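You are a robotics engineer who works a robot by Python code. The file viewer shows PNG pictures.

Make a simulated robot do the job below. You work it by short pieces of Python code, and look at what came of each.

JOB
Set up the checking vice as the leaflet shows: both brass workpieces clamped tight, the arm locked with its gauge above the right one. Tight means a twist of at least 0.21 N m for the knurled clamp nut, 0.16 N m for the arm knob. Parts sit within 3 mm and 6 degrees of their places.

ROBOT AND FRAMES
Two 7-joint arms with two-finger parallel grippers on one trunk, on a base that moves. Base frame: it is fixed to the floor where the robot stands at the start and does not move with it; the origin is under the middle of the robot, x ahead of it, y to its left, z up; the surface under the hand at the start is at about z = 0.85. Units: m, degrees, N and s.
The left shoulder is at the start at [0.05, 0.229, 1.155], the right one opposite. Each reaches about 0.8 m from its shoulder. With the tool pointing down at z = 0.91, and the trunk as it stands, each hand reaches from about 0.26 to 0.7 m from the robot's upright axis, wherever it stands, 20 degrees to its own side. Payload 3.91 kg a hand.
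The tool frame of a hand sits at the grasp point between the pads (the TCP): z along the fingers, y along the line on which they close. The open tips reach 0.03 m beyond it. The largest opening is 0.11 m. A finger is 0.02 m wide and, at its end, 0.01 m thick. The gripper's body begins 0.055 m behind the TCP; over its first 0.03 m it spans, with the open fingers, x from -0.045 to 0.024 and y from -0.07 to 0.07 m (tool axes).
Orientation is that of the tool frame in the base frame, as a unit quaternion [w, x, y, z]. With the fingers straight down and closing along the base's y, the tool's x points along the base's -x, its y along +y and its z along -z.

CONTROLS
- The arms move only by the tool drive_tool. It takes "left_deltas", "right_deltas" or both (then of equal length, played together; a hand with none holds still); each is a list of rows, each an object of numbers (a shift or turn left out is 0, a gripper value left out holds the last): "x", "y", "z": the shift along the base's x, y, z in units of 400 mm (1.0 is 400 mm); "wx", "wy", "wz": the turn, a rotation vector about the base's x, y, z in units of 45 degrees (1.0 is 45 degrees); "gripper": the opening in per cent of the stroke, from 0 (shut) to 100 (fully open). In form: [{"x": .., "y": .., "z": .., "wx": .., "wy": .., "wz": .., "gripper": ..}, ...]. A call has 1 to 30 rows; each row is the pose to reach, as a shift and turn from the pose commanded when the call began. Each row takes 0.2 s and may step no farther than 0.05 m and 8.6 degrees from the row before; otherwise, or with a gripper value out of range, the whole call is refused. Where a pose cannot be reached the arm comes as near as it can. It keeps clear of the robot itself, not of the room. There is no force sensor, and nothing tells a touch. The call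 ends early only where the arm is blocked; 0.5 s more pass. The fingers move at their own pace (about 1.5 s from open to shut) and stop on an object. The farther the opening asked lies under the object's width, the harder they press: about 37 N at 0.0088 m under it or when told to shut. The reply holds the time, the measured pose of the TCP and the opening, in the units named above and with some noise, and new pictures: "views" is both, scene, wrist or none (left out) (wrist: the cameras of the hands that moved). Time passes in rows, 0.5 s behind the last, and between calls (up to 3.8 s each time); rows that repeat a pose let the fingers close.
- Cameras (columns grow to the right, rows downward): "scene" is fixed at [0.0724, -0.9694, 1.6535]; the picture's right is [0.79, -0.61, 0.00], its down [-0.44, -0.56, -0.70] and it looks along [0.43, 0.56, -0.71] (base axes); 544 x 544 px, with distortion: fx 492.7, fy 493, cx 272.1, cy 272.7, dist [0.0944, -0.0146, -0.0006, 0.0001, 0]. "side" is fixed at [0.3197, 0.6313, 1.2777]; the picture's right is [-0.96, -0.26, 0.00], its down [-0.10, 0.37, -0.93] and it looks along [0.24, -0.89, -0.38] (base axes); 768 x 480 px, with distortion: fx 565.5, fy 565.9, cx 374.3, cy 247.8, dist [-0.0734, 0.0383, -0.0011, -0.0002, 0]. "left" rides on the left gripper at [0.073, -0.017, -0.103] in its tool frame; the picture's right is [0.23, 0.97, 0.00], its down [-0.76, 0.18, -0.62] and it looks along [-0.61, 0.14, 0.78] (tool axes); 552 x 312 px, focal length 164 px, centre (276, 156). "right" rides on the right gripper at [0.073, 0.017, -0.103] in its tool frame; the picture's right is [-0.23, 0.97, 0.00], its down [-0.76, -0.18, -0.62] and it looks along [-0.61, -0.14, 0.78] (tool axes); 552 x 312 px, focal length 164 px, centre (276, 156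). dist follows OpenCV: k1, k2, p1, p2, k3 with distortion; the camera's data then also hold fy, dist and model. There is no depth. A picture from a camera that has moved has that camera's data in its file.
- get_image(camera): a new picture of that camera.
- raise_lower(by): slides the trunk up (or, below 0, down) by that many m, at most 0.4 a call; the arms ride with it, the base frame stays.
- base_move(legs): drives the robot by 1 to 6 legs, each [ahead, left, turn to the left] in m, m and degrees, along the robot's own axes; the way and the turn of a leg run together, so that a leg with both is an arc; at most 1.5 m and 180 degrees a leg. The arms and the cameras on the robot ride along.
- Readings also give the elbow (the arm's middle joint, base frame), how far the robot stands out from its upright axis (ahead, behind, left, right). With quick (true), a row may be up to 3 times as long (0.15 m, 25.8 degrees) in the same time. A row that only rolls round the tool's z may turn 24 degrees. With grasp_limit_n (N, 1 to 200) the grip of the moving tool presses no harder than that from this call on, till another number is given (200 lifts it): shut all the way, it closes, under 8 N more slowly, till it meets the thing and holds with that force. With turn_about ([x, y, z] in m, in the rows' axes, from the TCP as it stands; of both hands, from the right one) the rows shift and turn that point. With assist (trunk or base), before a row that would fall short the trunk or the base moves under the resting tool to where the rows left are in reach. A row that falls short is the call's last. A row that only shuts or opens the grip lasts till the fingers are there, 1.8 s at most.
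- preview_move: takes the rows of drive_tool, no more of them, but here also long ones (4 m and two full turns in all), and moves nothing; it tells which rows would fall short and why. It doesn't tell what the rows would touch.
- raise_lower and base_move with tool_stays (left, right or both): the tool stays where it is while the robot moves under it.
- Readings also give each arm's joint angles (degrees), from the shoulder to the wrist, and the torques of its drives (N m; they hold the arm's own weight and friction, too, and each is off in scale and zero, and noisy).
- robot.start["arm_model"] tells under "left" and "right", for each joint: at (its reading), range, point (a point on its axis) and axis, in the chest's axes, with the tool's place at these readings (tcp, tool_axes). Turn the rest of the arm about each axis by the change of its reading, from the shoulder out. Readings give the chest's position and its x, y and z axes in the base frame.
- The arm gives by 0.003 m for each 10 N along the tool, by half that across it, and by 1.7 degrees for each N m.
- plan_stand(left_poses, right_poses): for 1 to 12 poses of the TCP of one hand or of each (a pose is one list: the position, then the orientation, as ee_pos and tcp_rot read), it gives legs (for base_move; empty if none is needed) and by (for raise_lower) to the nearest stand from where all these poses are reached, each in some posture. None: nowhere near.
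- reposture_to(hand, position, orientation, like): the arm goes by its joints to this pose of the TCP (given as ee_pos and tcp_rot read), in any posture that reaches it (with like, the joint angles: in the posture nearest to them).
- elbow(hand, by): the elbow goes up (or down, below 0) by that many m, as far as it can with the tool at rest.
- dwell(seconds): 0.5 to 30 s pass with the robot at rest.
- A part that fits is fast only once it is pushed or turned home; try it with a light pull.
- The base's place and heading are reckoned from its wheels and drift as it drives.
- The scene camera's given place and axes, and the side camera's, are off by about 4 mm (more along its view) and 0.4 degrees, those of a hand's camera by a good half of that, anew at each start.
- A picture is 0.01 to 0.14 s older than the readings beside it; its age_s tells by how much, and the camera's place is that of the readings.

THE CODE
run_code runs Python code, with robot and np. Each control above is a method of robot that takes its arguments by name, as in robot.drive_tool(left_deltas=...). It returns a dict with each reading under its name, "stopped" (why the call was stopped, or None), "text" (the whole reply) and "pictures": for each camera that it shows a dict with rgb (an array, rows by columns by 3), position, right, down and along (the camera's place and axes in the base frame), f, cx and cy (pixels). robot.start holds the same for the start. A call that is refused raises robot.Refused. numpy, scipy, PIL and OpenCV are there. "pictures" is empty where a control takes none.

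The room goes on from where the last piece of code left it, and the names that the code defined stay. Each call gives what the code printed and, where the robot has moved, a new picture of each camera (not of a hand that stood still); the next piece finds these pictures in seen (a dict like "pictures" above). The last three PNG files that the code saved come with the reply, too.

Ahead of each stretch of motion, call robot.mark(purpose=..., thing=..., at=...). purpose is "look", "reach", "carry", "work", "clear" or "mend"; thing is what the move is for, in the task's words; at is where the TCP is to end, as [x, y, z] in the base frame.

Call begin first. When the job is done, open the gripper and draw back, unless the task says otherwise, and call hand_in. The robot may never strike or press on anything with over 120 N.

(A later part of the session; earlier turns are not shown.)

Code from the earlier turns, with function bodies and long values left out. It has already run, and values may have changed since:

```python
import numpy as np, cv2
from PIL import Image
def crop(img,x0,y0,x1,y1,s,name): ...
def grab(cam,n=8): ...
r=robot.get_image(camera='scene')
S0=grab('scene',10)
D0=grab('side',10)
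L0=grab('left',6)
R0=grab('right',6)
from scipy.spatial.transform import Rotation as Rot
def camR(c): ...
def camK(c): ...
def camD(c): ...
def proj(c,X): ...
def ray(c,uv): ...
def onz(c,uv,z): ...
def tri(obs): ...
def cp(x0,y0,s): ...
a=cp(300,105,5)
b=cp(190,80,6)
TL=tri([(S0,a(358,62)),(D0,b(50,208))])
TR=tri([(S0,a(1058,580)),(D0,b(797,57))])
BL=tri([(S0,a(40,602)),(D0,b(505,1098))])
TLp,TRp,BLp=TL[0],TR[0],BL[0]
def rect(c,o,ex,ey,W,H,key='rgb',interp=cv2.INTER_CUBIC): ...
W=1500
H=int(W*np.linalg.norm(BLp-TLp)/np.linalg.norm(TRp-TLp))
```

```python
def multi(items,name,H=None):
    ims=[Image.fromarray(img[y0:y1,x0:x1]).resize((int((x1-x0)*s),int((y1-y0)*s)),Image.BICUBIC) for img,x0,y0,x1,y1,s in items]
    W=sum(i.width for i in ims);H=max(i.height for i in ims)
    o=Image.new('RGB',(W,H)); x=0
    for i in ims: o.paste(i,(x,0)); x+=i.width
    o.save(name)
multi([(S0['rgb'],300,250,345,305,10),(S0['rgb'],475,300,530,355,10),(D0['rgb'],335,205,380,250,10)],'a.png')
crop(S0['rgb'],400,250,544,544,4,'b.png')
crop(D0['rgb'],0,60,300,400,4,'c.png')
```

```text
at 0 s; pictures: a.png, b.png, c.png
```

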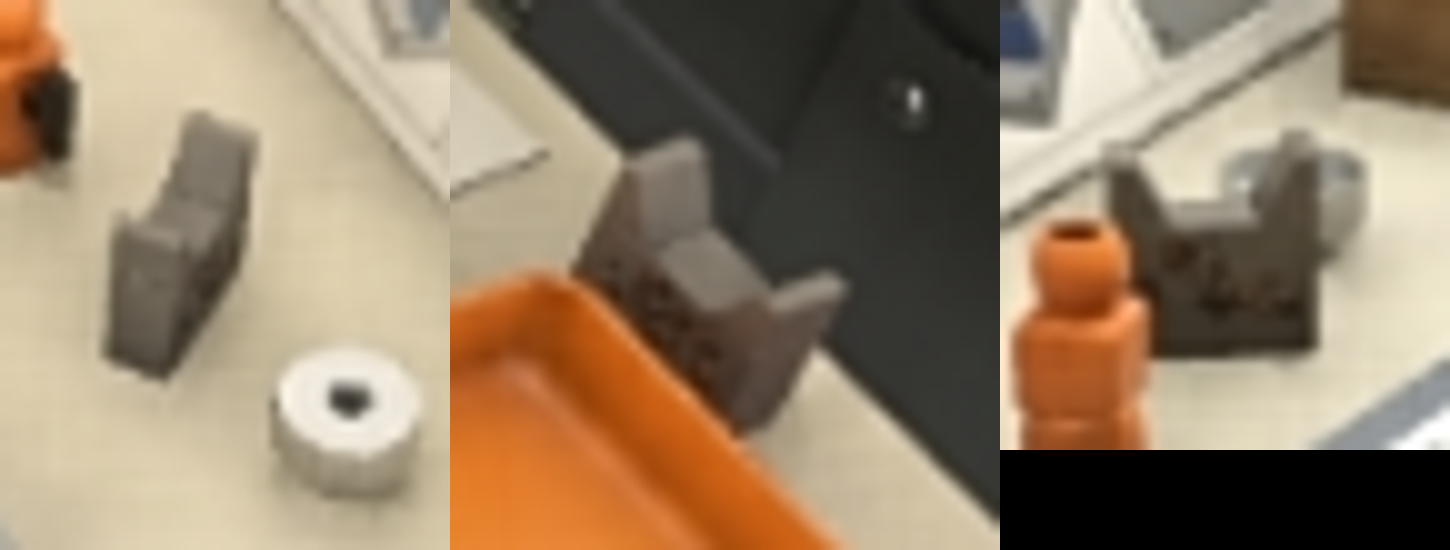

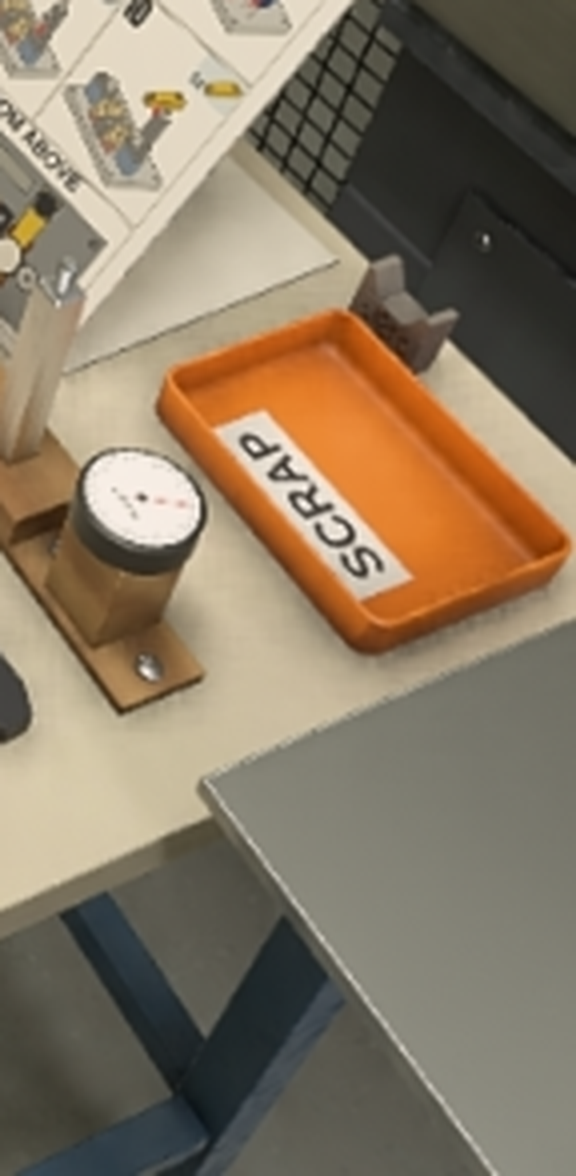

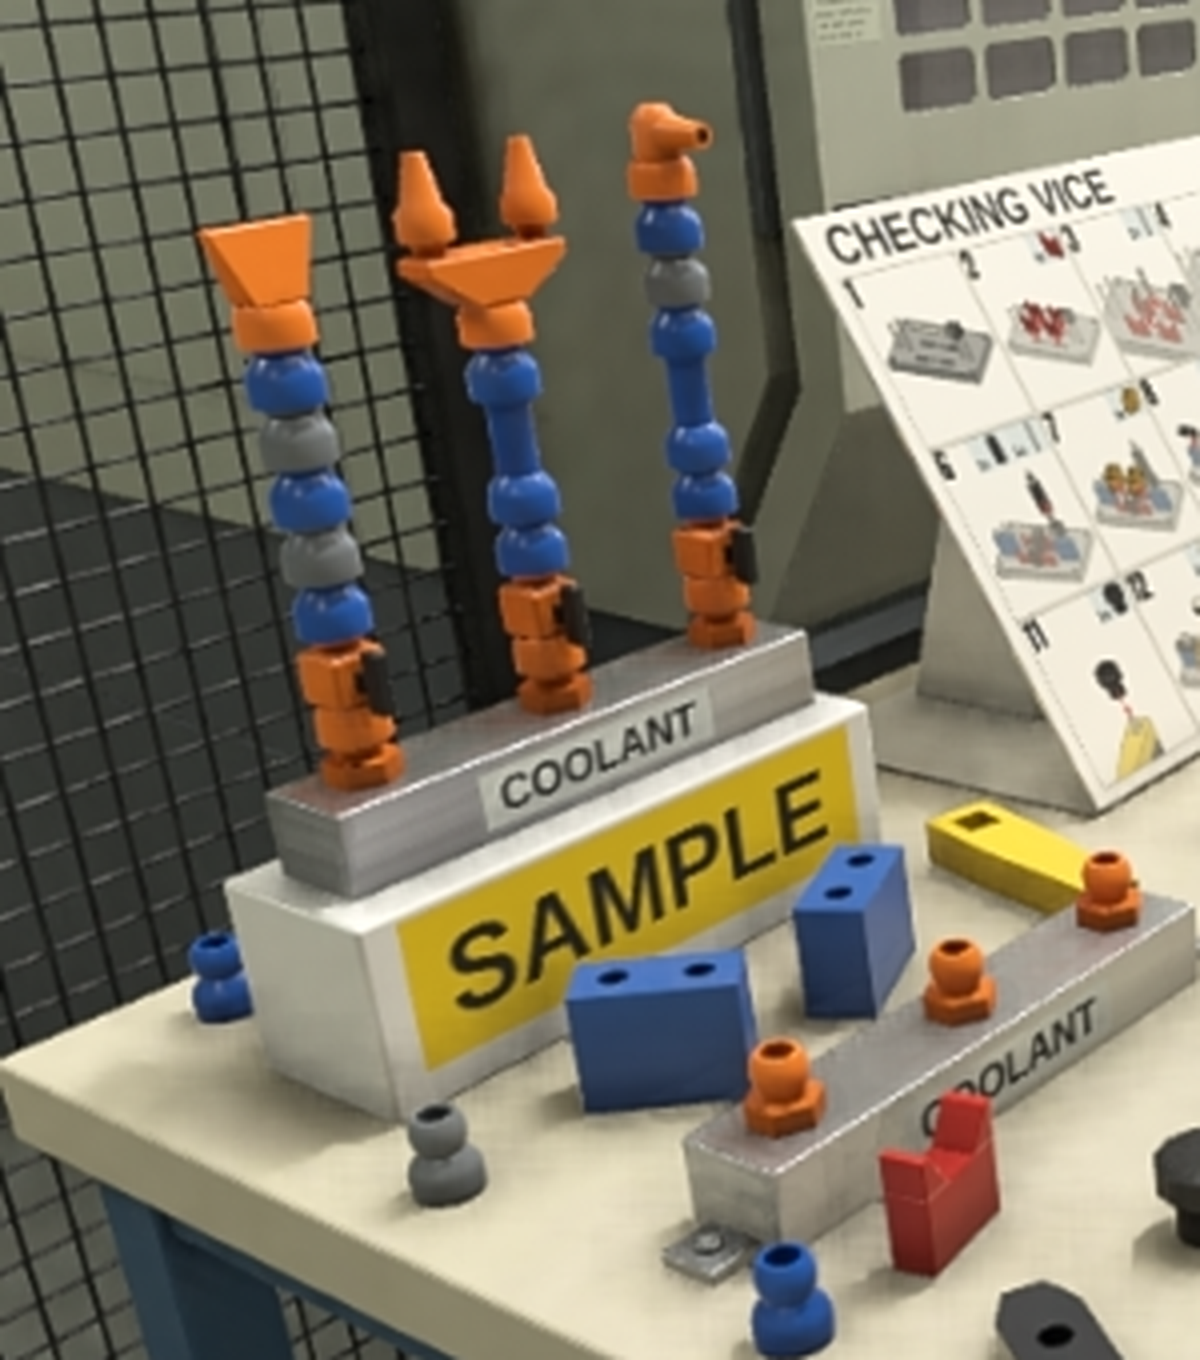

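```python
from PIL import ImageDraw
def ortho(c,z,x0,x1,y0,y1,res,grid=0.05,name=None):
    # picture: up=+x, left=+y
    W=int((y1-y0)/res);H=int((x1-x0)/res)
    im=rect(c,np.array([x1,y1,z]),np.array([0,y0-y1,0]),np.array([x0-x1,0,0]),W,H)
    im=Image.fromarray(im); d=ImageDraw.Draw(im)
    if grid:
        for x in np.arange(np.ceil(x0/grid)*grid,x1,grid):
            v=(x1-x)/res; d.line([(0,v),(12,v)],fill=(255,0,0)); d.text((14,v-5),'%.2f'%x,fill=(255,0,0))
            for y in np.arange(np.ceil(y0/grid)*grid,y1,grid):
                u=(y1-y)/res; d.line([(u-3,v),(u+3,v)],fill=(255,0,0)); d.line([(u,v-3),(u,v+3)],fill=(255,0,0))
        for y in np.arange(np.ceil(y0/grid)*grid,y1,grid):
            u=(y1-y)/res; d.text((u-12,2),'%.2f'%y,fill=(255,0,0))
    if name: im.save(name)
    return im
ortho(S0,0.85,0.15,1.1,-1.0,0.35,0.001,name='a.png')
ortho(D0,0.85,0.15,1.1,-1.0,0.35,0.001,name='b.png')
ortho(R0,0.85,0.15,1.1,-1.0,0.35,0.001,name='c.png')
```

```text
at 0 s; pictures: a.png, b.png, c.png
```

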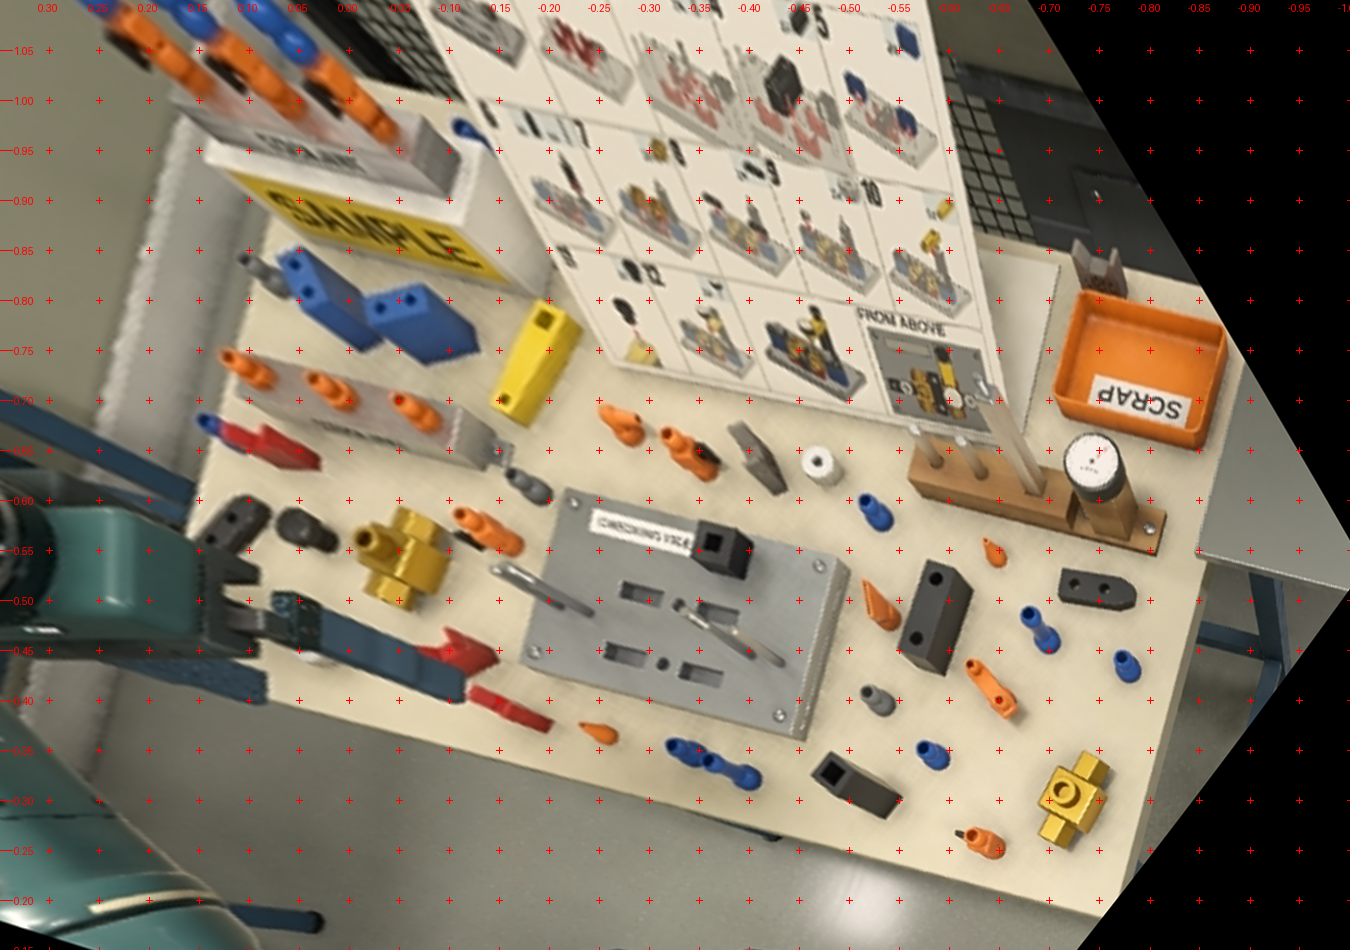

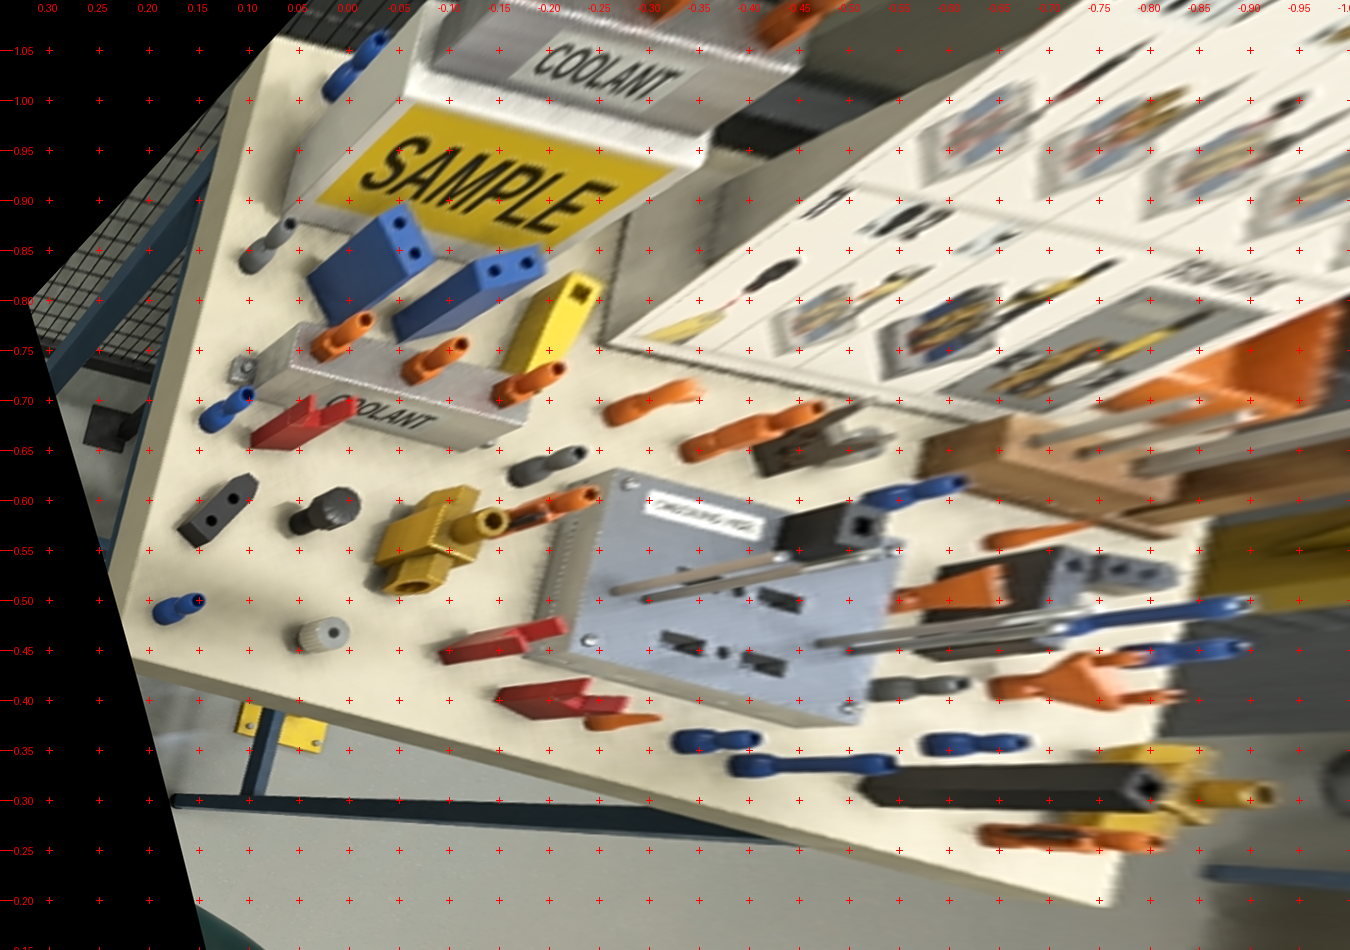

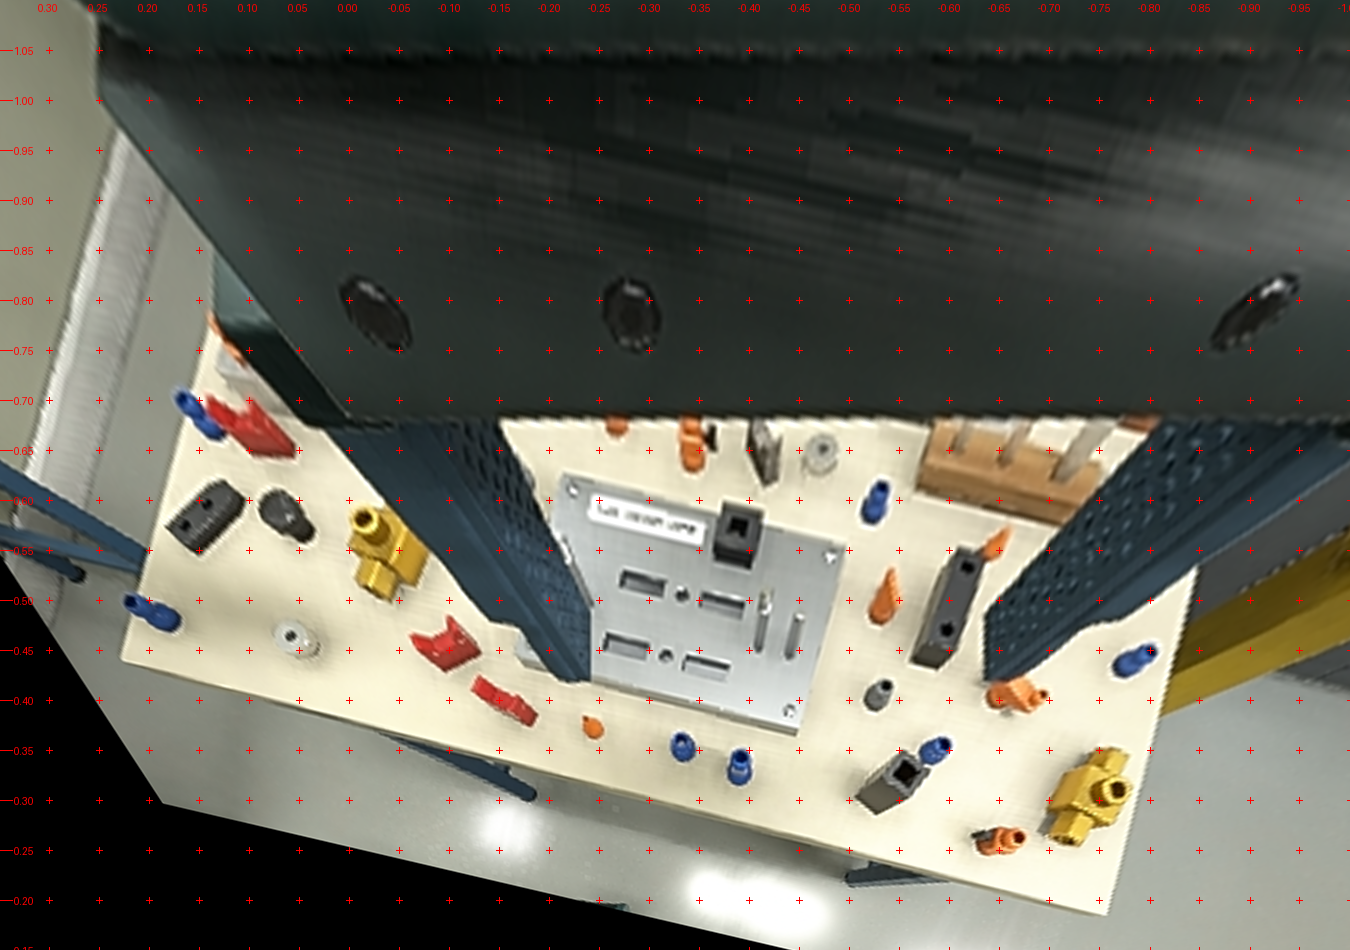

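```python
for cam in ['left','right']:
    for i in range(4):
        r=robot.get_image(camera=cam); p=r['pictures'][cam]
        print(cam,p['position'],p['along'],p['right'],p['age_s'])
print(r['taken'])
a1=robot.get_image(camera='left')['pictures']['left']['rgb'].astype(float);a2=robot.get_image(camera='left')['pictures']['left']['rgb'].astype(float)
print('noise',np.std(a1-a2)/1.414)
crop(S0['rgb'],0,180,260,544,3,'a.png')
crop(D0['rgb'],500,0,768,480,2.5,'b.png')
print(robot.start['text'])
```

```text
left [ 0.3405 -0.0339  1.3286] [ 0.6069  0.1408 -0.7822] [-0.2284  0.9736 -0.002 ] 0.085
left [ 0.3405 -0.0339  1.3286] [ 0.6069  0.1408 -0.7822] [-0.2284  0.9736 -0.002 ] 0.085
left [ 0.3405 -0.0339  1.3286] [ 0.6069  0.1408 -0.7822] [-0.2284  0.9736 -0.002 ] 0.085
left [ 0.3405 -0.0339  1.3286] [ 0.6069  0.1408 -0.7822] [-0.2284  0.9736 -0.002 ] 0.085
right [ 0.2079 -0.3737  1.3136] [ 0.6074 -0.1412 -0.7817] [0.2273 0.9738 0.0007] 0.086
right [ 0.2079 -0.3737  1.3136] [ 0.6074 -0.1412 -0.7817] [0.2273 0.9738 0.0007] 0.086
right [ 0.2079 -0.3737  1.3136] [ 0.6074 -0.1412 -0.7817] [0.2273 0.9738 0.0007] 0.086
right [ 0.2079 -0.3737  1.3136] [ 0.6074 -0.1412 -0.7817] [0.2273 0.9738 0.0007] 0.086

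noise 5.365323334280467
clock: 0.0
left_ee_pos: [0.4174, -0.0175, 1.2242]
left_tcp_rot: [0.0, 0.0, 1.0, 0.0]
left_grip_width: 0.11
left_joint angles: [122.5, 7.5, -85.8, 73.8, 119.6, -105.9, 71.9]
left_joint torques: [13.11, 2.23, 4.57, -3.28, 0.36, 0.06, 0.01]
left_elbow: [0.3106, 0.2507, 1.324]
right_ee_pos: [0.2799, -0.3894, 1.2096]
right_tcp_rot: [0.0, 0.0, 1.0, 0.0]
right_grip_width: 0.1099
right_joint angles: [18.0, 115.2, 14.6, 112.5, 127.1, -108.8, 28.0]
right_joint torques: [3.99, 8.69, 4.98, -3.13, 0.03, -0.03, -0.04]
right_elbow: [0.0238, -0.5084, 1.2869]
trunk travel left (down, up): [-0.375, 0.128]
robot x, y, heading: [-0.0007, 0.0037, -0.1]
stands out: [0.461, 0.295, 0.311, 0.579]
chest position: [0.0, 0.0011, 1.1546]
chest axes: [[1.0, 0.0, 0.0], [0.0, 1.0, 0.0], [0.0, 0.0, 1.0]]
at 0 s; pictures: a.png, b.png
```

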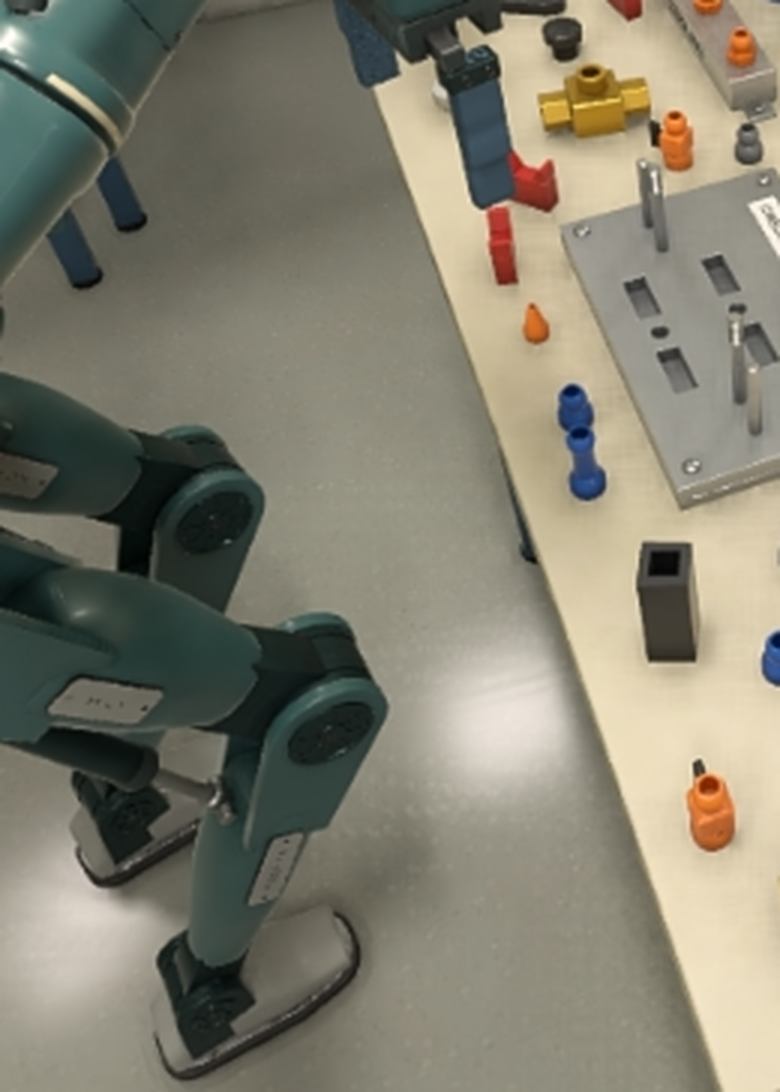

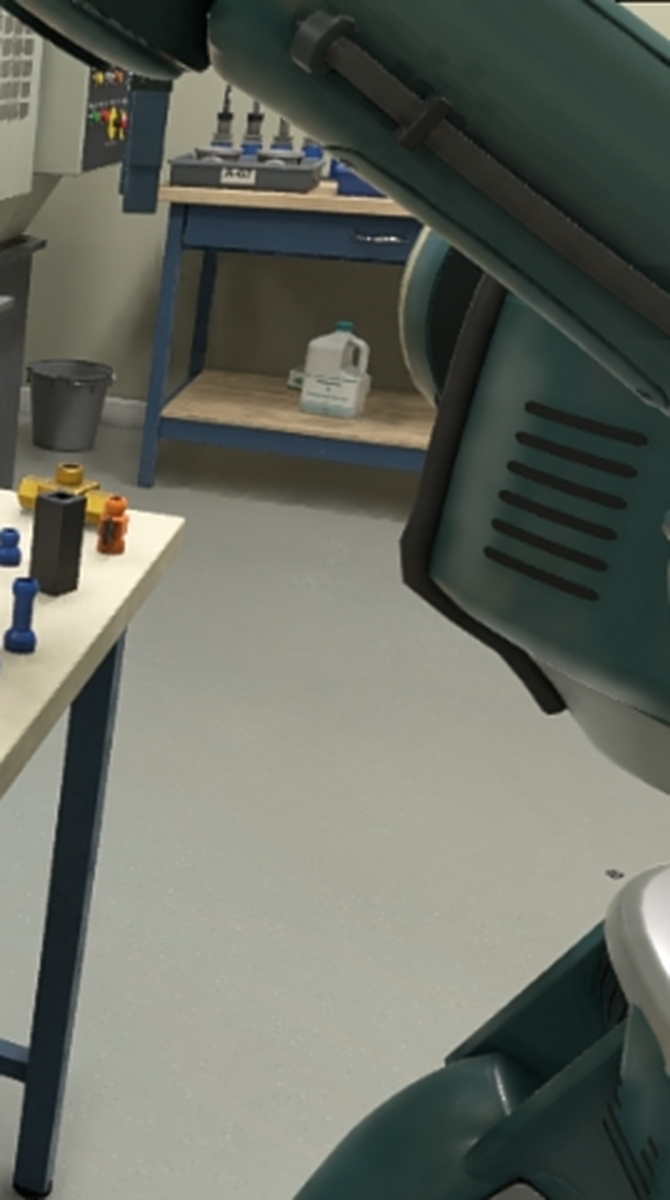

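```python
def ony(c,uv,y):
    d=ray(c,uv); o=np.asarray(c['position']); return o+d*(y-o[1])/d[1]
print('knee R',ony(S0,(128,415),-0.15),ony(S0,(128,415),-0.10),'knee L',ony(S0,(87,346),0.10))
print('toe',onz(S0,(119,495),0.0))
print('chest',ony(D0,(661,220),0.08),ony(D0,(661,220),0.0), 'hip',ony(D0,(742,365),0.1),'thigh',ony(D0,(640,455),0.12))
TH=np.radians(-14.4); U=np.array([np.cos(TH),np.sin(TH),0]); V=np.array([-np.sin(TH),np.cos(TH),0]); Z=np.array([0,0,1.])
AM=robot.start['arm_model']
def fk_chest(hand,q,all_=False):
    m=AM[hand]; R=np.eye(3); t=np.zeros(3); pts=[];axs=[]
    for i in range(7):
        a=np.array(m['axis'][i]); a=a/np.linalg.norm(a); p=np.array(m['point'][i])
        pts.append(R@p+t); axs.append(R@a)
        Ri=Rot.from_rotvec(a*np.radians(q[i]-m['at'][i])).as_matrix()
        t=R@(p-Ri@p)+t; R=R@Ri
    pos=R@np.array(m['tcp'])+t; Rt=R@np.array(m['tool_axes']).T
    return (pos,Rt,np.array(pts),np.array(axs)) if all_ else (pos,Rt)
for h in ['left','right']:
    p,R,pts,axs=fk_chest(h,AM[h]['at'],True)
    print(h,np.linalg.norm(pts[3]-pts[1]),np.linalg.norm(pts[5]-pts[3]),np.linalg.norm(p-pts[5]))
def Rdown(yaw):
    # tool down; yaw=0: tool x along -X, y along +Y
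    return Rot.from_euler('z',yaw,degrees=True).as_matrix()@np.diag([-1.,1,-1])
def quat(R):
    q=Rot.from_matrix(R).as_quat(); return [float(q[3]),float(q[0]),float(q[1]),float(q[2])]
def Rq(q): return Rot.from_quat([q[1],q[2],q[3],q[0]]).as_matrix()
Lp=[[0.78,0.0,0.90],[0.76,-0.085,0.90],[0.73,-0.19,0.885],[0.575,0.125,0.885],[0.40,-0.165,0.89],[0.5,-0.39,0.91],[0.56,-0.385,1.05]]
Rp=[[0.575,-0.775,0.95],[0.30,-0.725,0.89],[0.635,-0.47,0.885],[0.305,-0.53,0.92],[0.56,-0.385,1.05],[0.48,-0.28,0.91]]
r=robot.plan_stand(left_poses=[p+quat(Rdown(-14.4)) for p in Lp],right_poses=[p+quat(Rdown(-14.4)) for p in Rp]); print(r)
```

```text
knee R [ 0.1878 -0.15    0.3511] [ 0.1948 -0.1     0.2716] knee L [0.1884 0.1    0.4117]
toe [ 0.0742 -0.1672  0.    ]
chest [0.1881 0.08   1.102 ] [0.169  0.     1.0765] hip [0.0924 0.1    0.9681] thigh [0.1698 0.12   0.8564]
left 0.31064077324137607 0.3007419159345767 0.19000005263157163
right 0.31066805436027695 0.30064826625144536 0.19
{'stopped': None, 'text': 'legs: [[0.15, -0.225, 0.0], [0.0, 0.0, -15.0]]\nby: 0.1', 'legs': [[0.15, -0.225, 0.0], [0.0, 0.0, -15.0]], 'by': 0.1, 'pictures': {}}
at 0 s; pictures: scene, side
```

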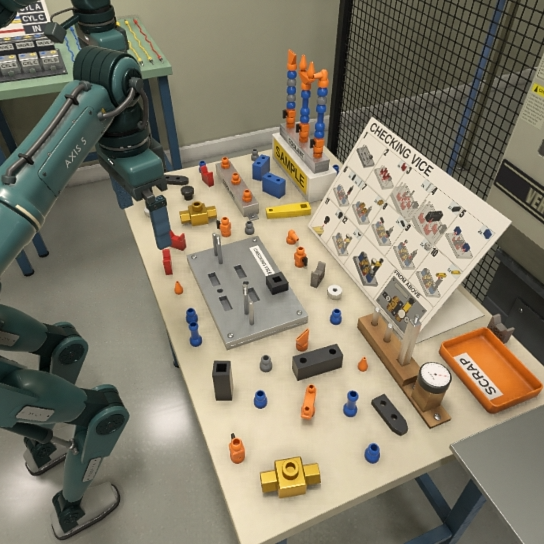

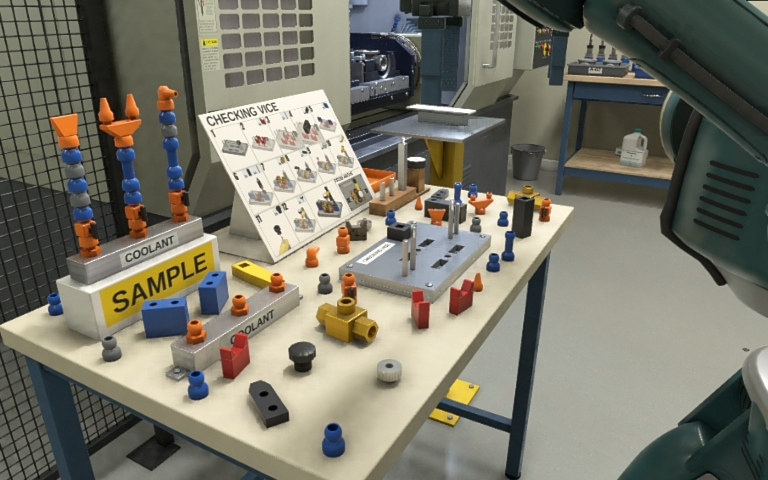

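```python
def ik(hand,pos,R,q0,chest_p,chest_R,iters=60,wq=None):
    lo=np.array(AM[hand]['range'])[:,0];hi=np.array(AM[hand]['range'])[:,1]
    pt=chest_R.T@(np.asarray(pos)-chest_p); Rt=chest_R.T@R; q=np.array(q0,float)
    mid=(lo+hi)/2; half=(hi-lo)/2
    for it in range(iters):
        p,Rc,pts,axs=fk_chest(hand,q,True)
        e=np.r_[pt-p,0.2*Rot.from_matrix(Rt@Rc.T).as_rotvec()]
        J=np.r_[np.cross(axs,p-pts).T,0.2*axs.T]
        Jp=J.T@np.linalg.inv(J@J.T+1e-4*np.eye(6))
        s=(q-mid)/half; g=-(s**7)*0.3 if it<iters-8 else np.zeros(7)
        dq=Jp@e+(np.eye(7)-Jp@J)@g
        dq*=min(1,0.3/max(1e-9,np.abs(dq).max()))
        q=np.clip(q+np.degrees(dq),lo,hi)
    p,Rc=fk_chest(hand,q)
    return q,np.linalg.norm(pt-p),np.degrees(np.linalg.norm(Rot.from_matrix(Rt@Rc.T).as_rotvec())),np.min(np.minimum(q-lo,hi-q))
for u0,dz in [(0.17,0),(0.17,0.08)]:
    cp_=u0*U-0.19*V+Z*(1.1546+dz); cR=Rot.from_euler('z',TH).as_matrix()
    print(u0,dz)
    for h,L in [('left',Lp),('right',Rp)]:
        for p in L:
            q,e,er,mg=ik(h,p,Rdown(-14.4),AM[h]['at'],cp_,cR)
            print(h,p,np.round(q),round(e,4),round(er,1),round(mg))
```

```text
0.17 0
left [0.78, 0.0, 0.9] [ 83.  43. -91.  54.  89. -83.  12.] 0.0 0.0 32
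left [0.76, -0.085, 0.9] [ 84.  37. -92.  61.  89. -83.  24.] 0.0 0.0 32
left [0.73, -0.19, 0.885] [ 83.  26. -93.  63.  87. -82.  37.] 0.0 0.0 33
left [0.575, 0.125, 0.885] [ 73.  89. -88. 109.  85. -76.  21.] 0.0 0.0 35
left [0.4, -0.165, 0.89] [  83.   43. -102.  141.   73.  -83.   99.] 0.0 0.0 3
left [0.5, -0.39, 0.91] [ 89.   4. -99.  88.  89. -81.  84.] 0.0 0.0 27
left [0.56, -0.385, 1.05] [107.   4. -97.  76. 108. -89.  70.] 0.0 0.0 26
right [0.575, -0.775, 0.95] [-66. 143.  34.  54. 131. -69.   1.] 0.0241 2.4 0
right [0.3, -0.725, 0.89] [ 27. 101. -49. 121.  87. -67.  25.] 0.0 0.0 23
right [0.635, -0.47, 0.885] [-66. 147.  52.  76. 115. -60.  48.] 0.162 19.7 0
right [0.305, -0.53, 0.92] [-39. 124.  20. 144.  85. -55.  76.] 0.0203 2.8 0
right [0.56, -0.385, 1.05] [-66. 147.  75.  91. 111. -83.  67.] 0.0896 13.2 0
right [0.48, -0.28, 0.91] [-66. 147.  66. 111.  98. -63.  97.] 0.1701 26.0 0
0.17 0.08
left [0.78, 0.0, 0.9] [ 73.  39. -86.  47.  85. -76.   8.] 0.0 0.0 39
left [0.76, -0.085, 0.9] [ 74.  34. -88.  55.  83. -77.  21.] 0.0 0.0 38
left [0.73, -0.19, 0.885] [ 73.  23. -90.  55.  81. -76.  33.] 0.0 0.0 39
left [0.575, 0.125, 0.885] [ 61.  83. -88. 103.  80. -64.  22.] 0.0 0.0 41
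left [0.4, -0.165, 0.89] [  64.   43. -101.  133.   56.  -83.   94.] 0.0 0.0 11
left [0.5, -0.39, 0.91] [ 76.   3. -98.  83.  77. -80.  82.] 0.0 0.0 26
left [0.56, -0.385, 1.05] [ 96.   5. -98.  78.  98. -84.  72.] 0.0 0.0 28
right [0.575, -0.775, 0.95] [-66. 147.  26.  53. 140. -59.  -3.] 0.0929 9.0 0
right [0.3, -0.725, 0.89] [ 23.  92. -56. 115.  77. -60.  27.] 0.0 0.0 29
right [0.635, -0.47, 0.885] [-66. 147.  45.  76. 115. -49.  49.] 0.2168 25.0 0
right [0.305, -0.53, 0.92] [ 33.  70. -62. 141.  59. -86.  67.] 0.0 0.0 3
right [0.56, -0.385, 1.05] [-66. 147.  66.  94. 108. -72.  69.] 0.1064 15.1 0
right [0.48, -0.28, 0.91] [-66. 147.  58. 111.  88. -54. 103.] 0.2174 30.9 0
at 0 s; pictures: none, as the robot has not moved
```

```python
LOG=[]   # all views kept for calibration
def keep(name,c,st=None):
    c=dict(c); c['name']=name; c['st']={k:v for k,v in (st or {}).items() if k not in('pictures','text')}; LOG.append(c); VW[name]=c; return c
VW={}
st0={k:v for k,v in robot.start.items() if k not in('arm_model',)}
for n,c,cam in [('S0',S0,'scene'),('D0',D0,'side'),('L0',L0,'left'),('R0',R0,'right')]:
    c['cam']=cam; keep(n,c,st0)
b=0.17*U-0.19*V
robot.mark(purpose='reach',thing='checking vice: stand in front of its base plate',at=(b+0.417*U-0.0175*V+1.304*Z).tolist())
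r=robot.base_move(legs=[[0.145,-0.210,-14.4]]); print(r['text'])
r=robot.raise_lower(by=0.08); print(r['text'])
ST=r
```

```text
clock: 2.8
left_ee_pos: [0.5155, -0.3474, 1.2247]
left_tcp_rot: [0.0, 0.126, 0.992, 0.001]
left_grip_width: 0.11
left_joint angles: [122.5, 7.5, -85.8, 73.8, 119.6, -105.9, 71.9]
left_joint torques: [13.01, 2.52, 4.44, -3.45, 0.37, 0.06, -0.01]
left_elbow: [0.4797, -0.0636, 1.322]
right_ee_pos: [0.2911, -0.6764, 1.2077]
right_tcp_rot: [-0.001, 0.126, 0.992, 0.001]
right_grip_width: 0.1099
right_joint angles: [18.0, 115.2, 14.6, 112.5, 127.1, -108.8, 28.0]
right_joint torques: [3.5, 9.04, 5.09, -3.29, 0.05, -0.04, -0.05]
right_elbow: [0.0159, -0.7265, 1.291]
trunk travel left (down, up): [-0.375, 0.128]
robot x, y, heading: [0.1146, -0.2291, -14.3]
stands out: [0.461, 0.295, 0.311, 0.579]
chest position: [0.1157, -0.2278, 1.1555]
chest axes: [[0.9683, -0.2497, -0.0001], [0.2497, 0.9683, 0.0002], [0.0, -0.0002, 1.0]]
clock: 4.3
left_ee_pos: [0.5165, -0.3479, 1.3042]
left_tcp_rot: [0.0, 0.126, 0.992, 0.001]
left_grip_width: 0.11
left_joint angles: [122.3, 7.5, -85.6, 73.9, 119.4, -106.0, 72.0]
left_joint torques: [13.73, 1.81, 4.77, -3.72, 0.45, -0.02, -0.04]
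left_elbow: [0.481, -0.0642, 1.4044]
right_ee_pos: [0.2923, -0.6768, 1.2867]
right_tcp_rot: [-0.001, 0.126, 0.992, 0.001]
right_grip_width: 0.1099
right_joint angles: [18.1, 115.1, 14.5, 112.6, 127.0, -108.7, 28.0]
right_joint torques: [3.38, 9.14, 5.16, -3.42, 0.14, -0.12, -0.04]
right_elbow: [0.0139, -0.7276, 1.3699]
trunk travel left (down, up): [-0.455, 0.048]
robot x, y, heading: [0.1147, -0.2293, -14.3]
stands out: [0.462, 0.295, 0.311, 0.58]
chest position: [0.1166, -0.2293, 1.236]
chest axes: [[0.9683, -0.2498, -0.0003], [0.2498, 0.9683, 0.0001], [0.0002, -0.0002, 1.0]]
at 4 s; pictures: scene, right, left, side
```

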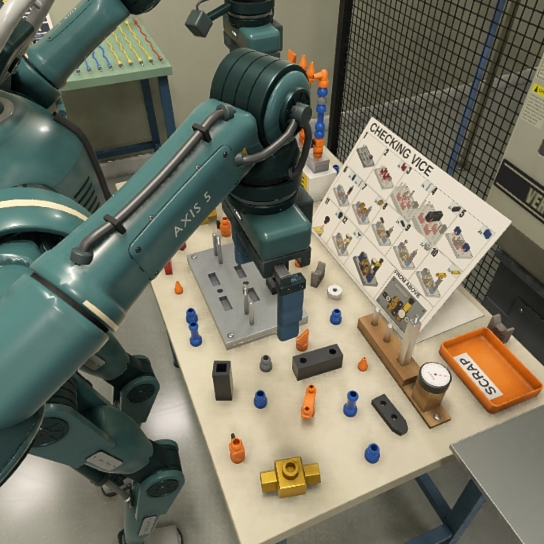

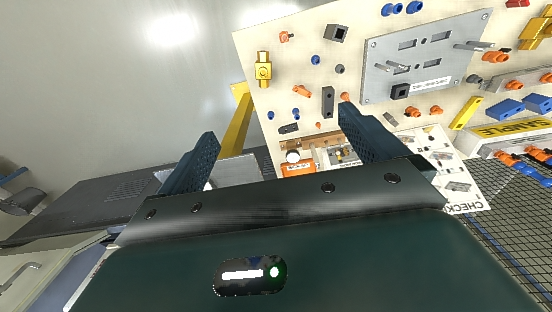

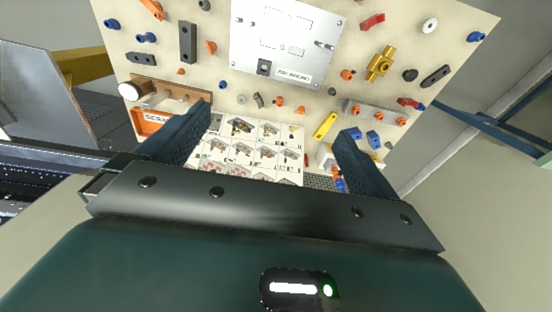

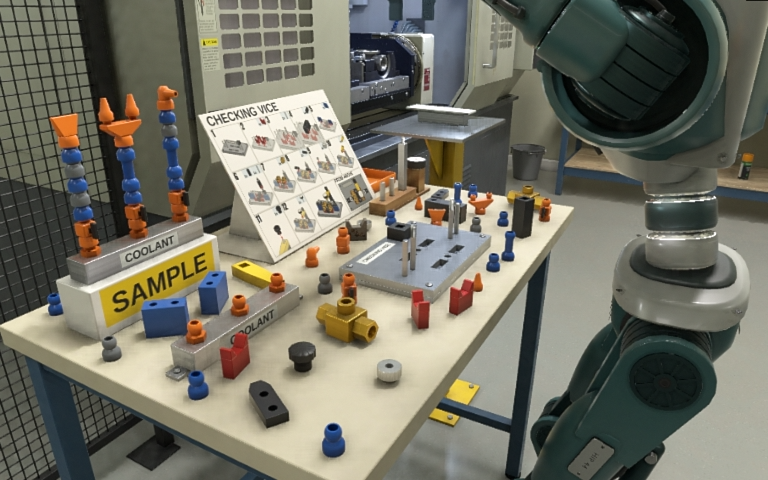

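```python
def snap(name,cam,n=6):
    c=grab(cam,n); c['cam']=cam; return keep(name,c,ST)
L1=snap('L1','left',12); R1=snap('R1','right',12)
crop(L1['rgb'],270,90,400,200,10,'a.png')
crop(R1['rgb'],420,80,552,215,8,'b.png')
print(onz(L1,(306,158),0.85),onz(L1,(306,158),0.87))
for c in (L0,L1,R0,R1):
    h=c['cam']; R=Rq(c['st'][h+'_tcp_rot']); print(h,R.T@(c['position']-np.array(c['st'][h+'_ee_pos'])),R.T@c['along'],R.T@c['right'])
```

```text
[ 0.8994 -0.2239  0.85  ] [ 0.883  -0.2283  0.87  ]
Traceback (most recent call last):
  File "code11", line 9, in <module>
    h=c['cam']; R=Rq(c['st'][h+'_tcp_rot']); print(h,R.T@(c['position']-np.array(c['st'][h+'_ee_pos'])),R.T@c['along'],R.T@c['right'])
                     ~^^^^^^
KeyError: 'st'
at 4 s; pictures: a.png, b.png
```

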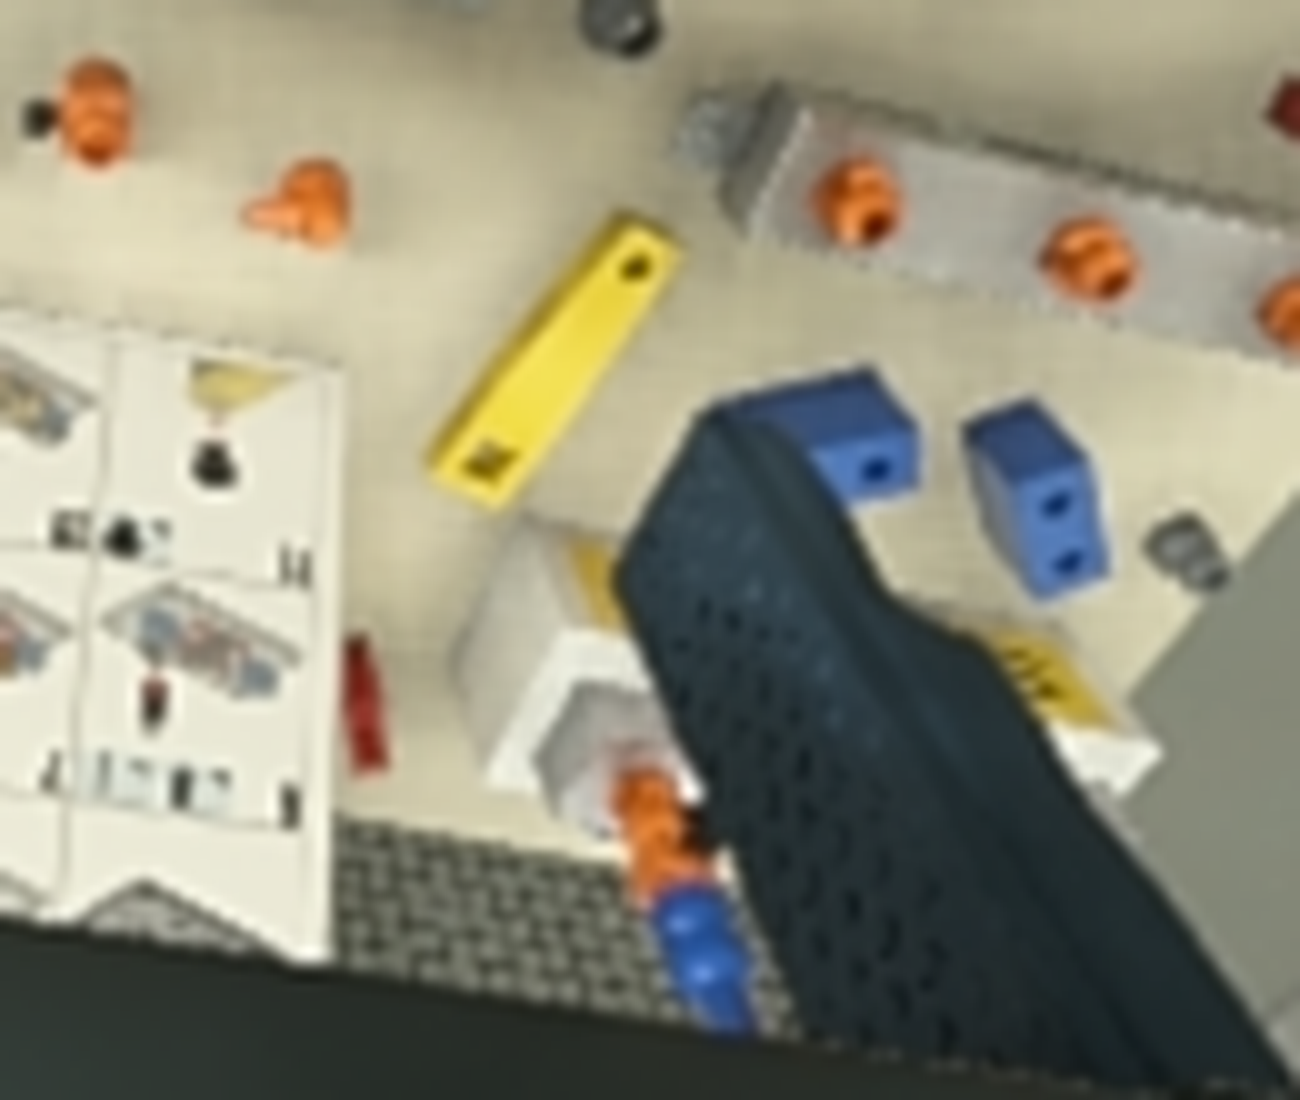

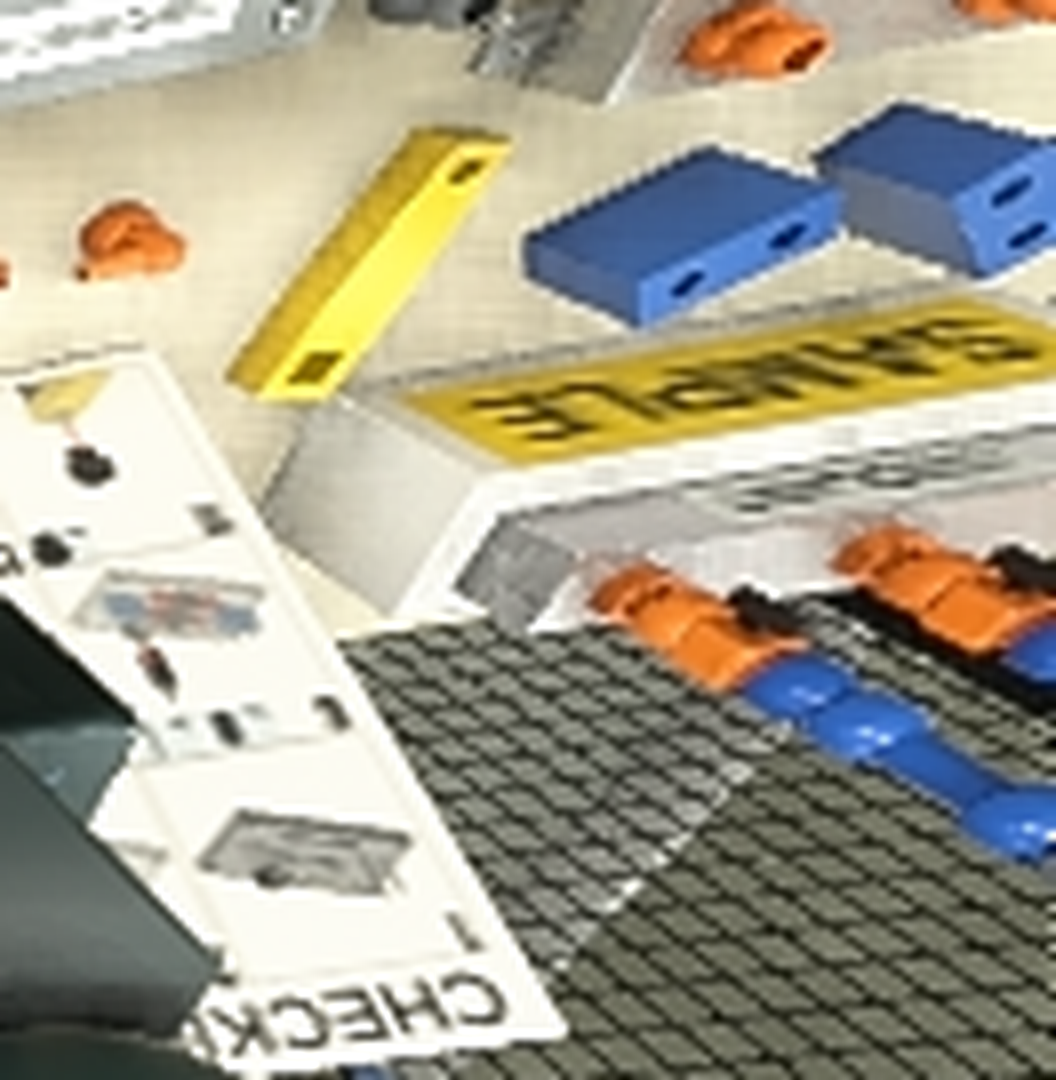

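```python
L0,R0,S0,D0=VW['L0'],VW['R0'],VW['S0'],VW['D0']
for c in (L0,L1,R0,R1):
    h=c['cam']; st=c['st']; R=Rq(st[h+'_tcp_rot']); print(h,R.T@(c['position']-np.array(st[h+'_ee_pos'])),R.T@c['along'],R.T@c['right'])
    cR=np.array(st['chest axes']).T; p,Rt=fk_chest(h,st[h+'_joint angles']); pw=cR@p+st['chest position']
    print('   fk',pw-np.array(st[h+'_ee_pos']), (cR@Rt).T@(c['position']-pw))
print(seen['left']['position'],L1['position'],ST['left_ee_pos'])
print(ST['left_joint angles'],ST['left_tcp_rot'],ST['chest axes'])
r=robot.preview_move(left_deltas=[{'x':0.0}]); print(r)
crop(seen['scene']['rgb'],170,0,350,345,3.5,'a.png')
```

```text
left [ 0.0769 -0.0164 -0.1044] [-0.6069  0.1408  0.7822] [0.2284 0.9736 0.002 ]
   fk [-0.0008  0.0021  0.0003] [ 0.0761 -0.0184 -0.1041]
left [ 0.0746 -0.0174 -0.1049] [-0.6068  0.1414  0.7821] [0.2296 0.9733 0.0021]
   fk [-0.0007 -0.0015  0.0009] [ 0.0743 -0.0159 -0.104 ]
right [ 0.072   0.0157 -0.104 ] [-0.6074 -0.1412  0.7817] [-0.2273  0.9738 -0.0007]
   fk [ 0.001   0.0007 -0.0012] [ 0.073   0.015  -0.1052]
right [ 0.0735  0.0181 -0.1045] [-0.6098 -0.1425  0.7796] [-0.2256  0.9742  0.0017]
   fk [-0.0009 -0.0002  0.0024] [ 0.0722  0.0184 -0.1024]
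[ 0.4399 -0.3463  1.4091] [ 0.4399 -0.3463  1.4091] [0.5165, -0.3479, 1.3042]
[122.3, 7.5, -85.6, 73.9, 119.4, -106.0, 72.0] [0.0, 0.126, 0.992, 0.001] [[0.9683, -0.2498, -0.0003], [0.2498, 0.9683, 0.0001], [0.0002, -0.0002, 1.0]]
{'stopped': None, 'text': 'every row is in reach', 'every row is in reach': '', 'pictures': {}}
at 4 s; pictures: scene, side, a.png
```

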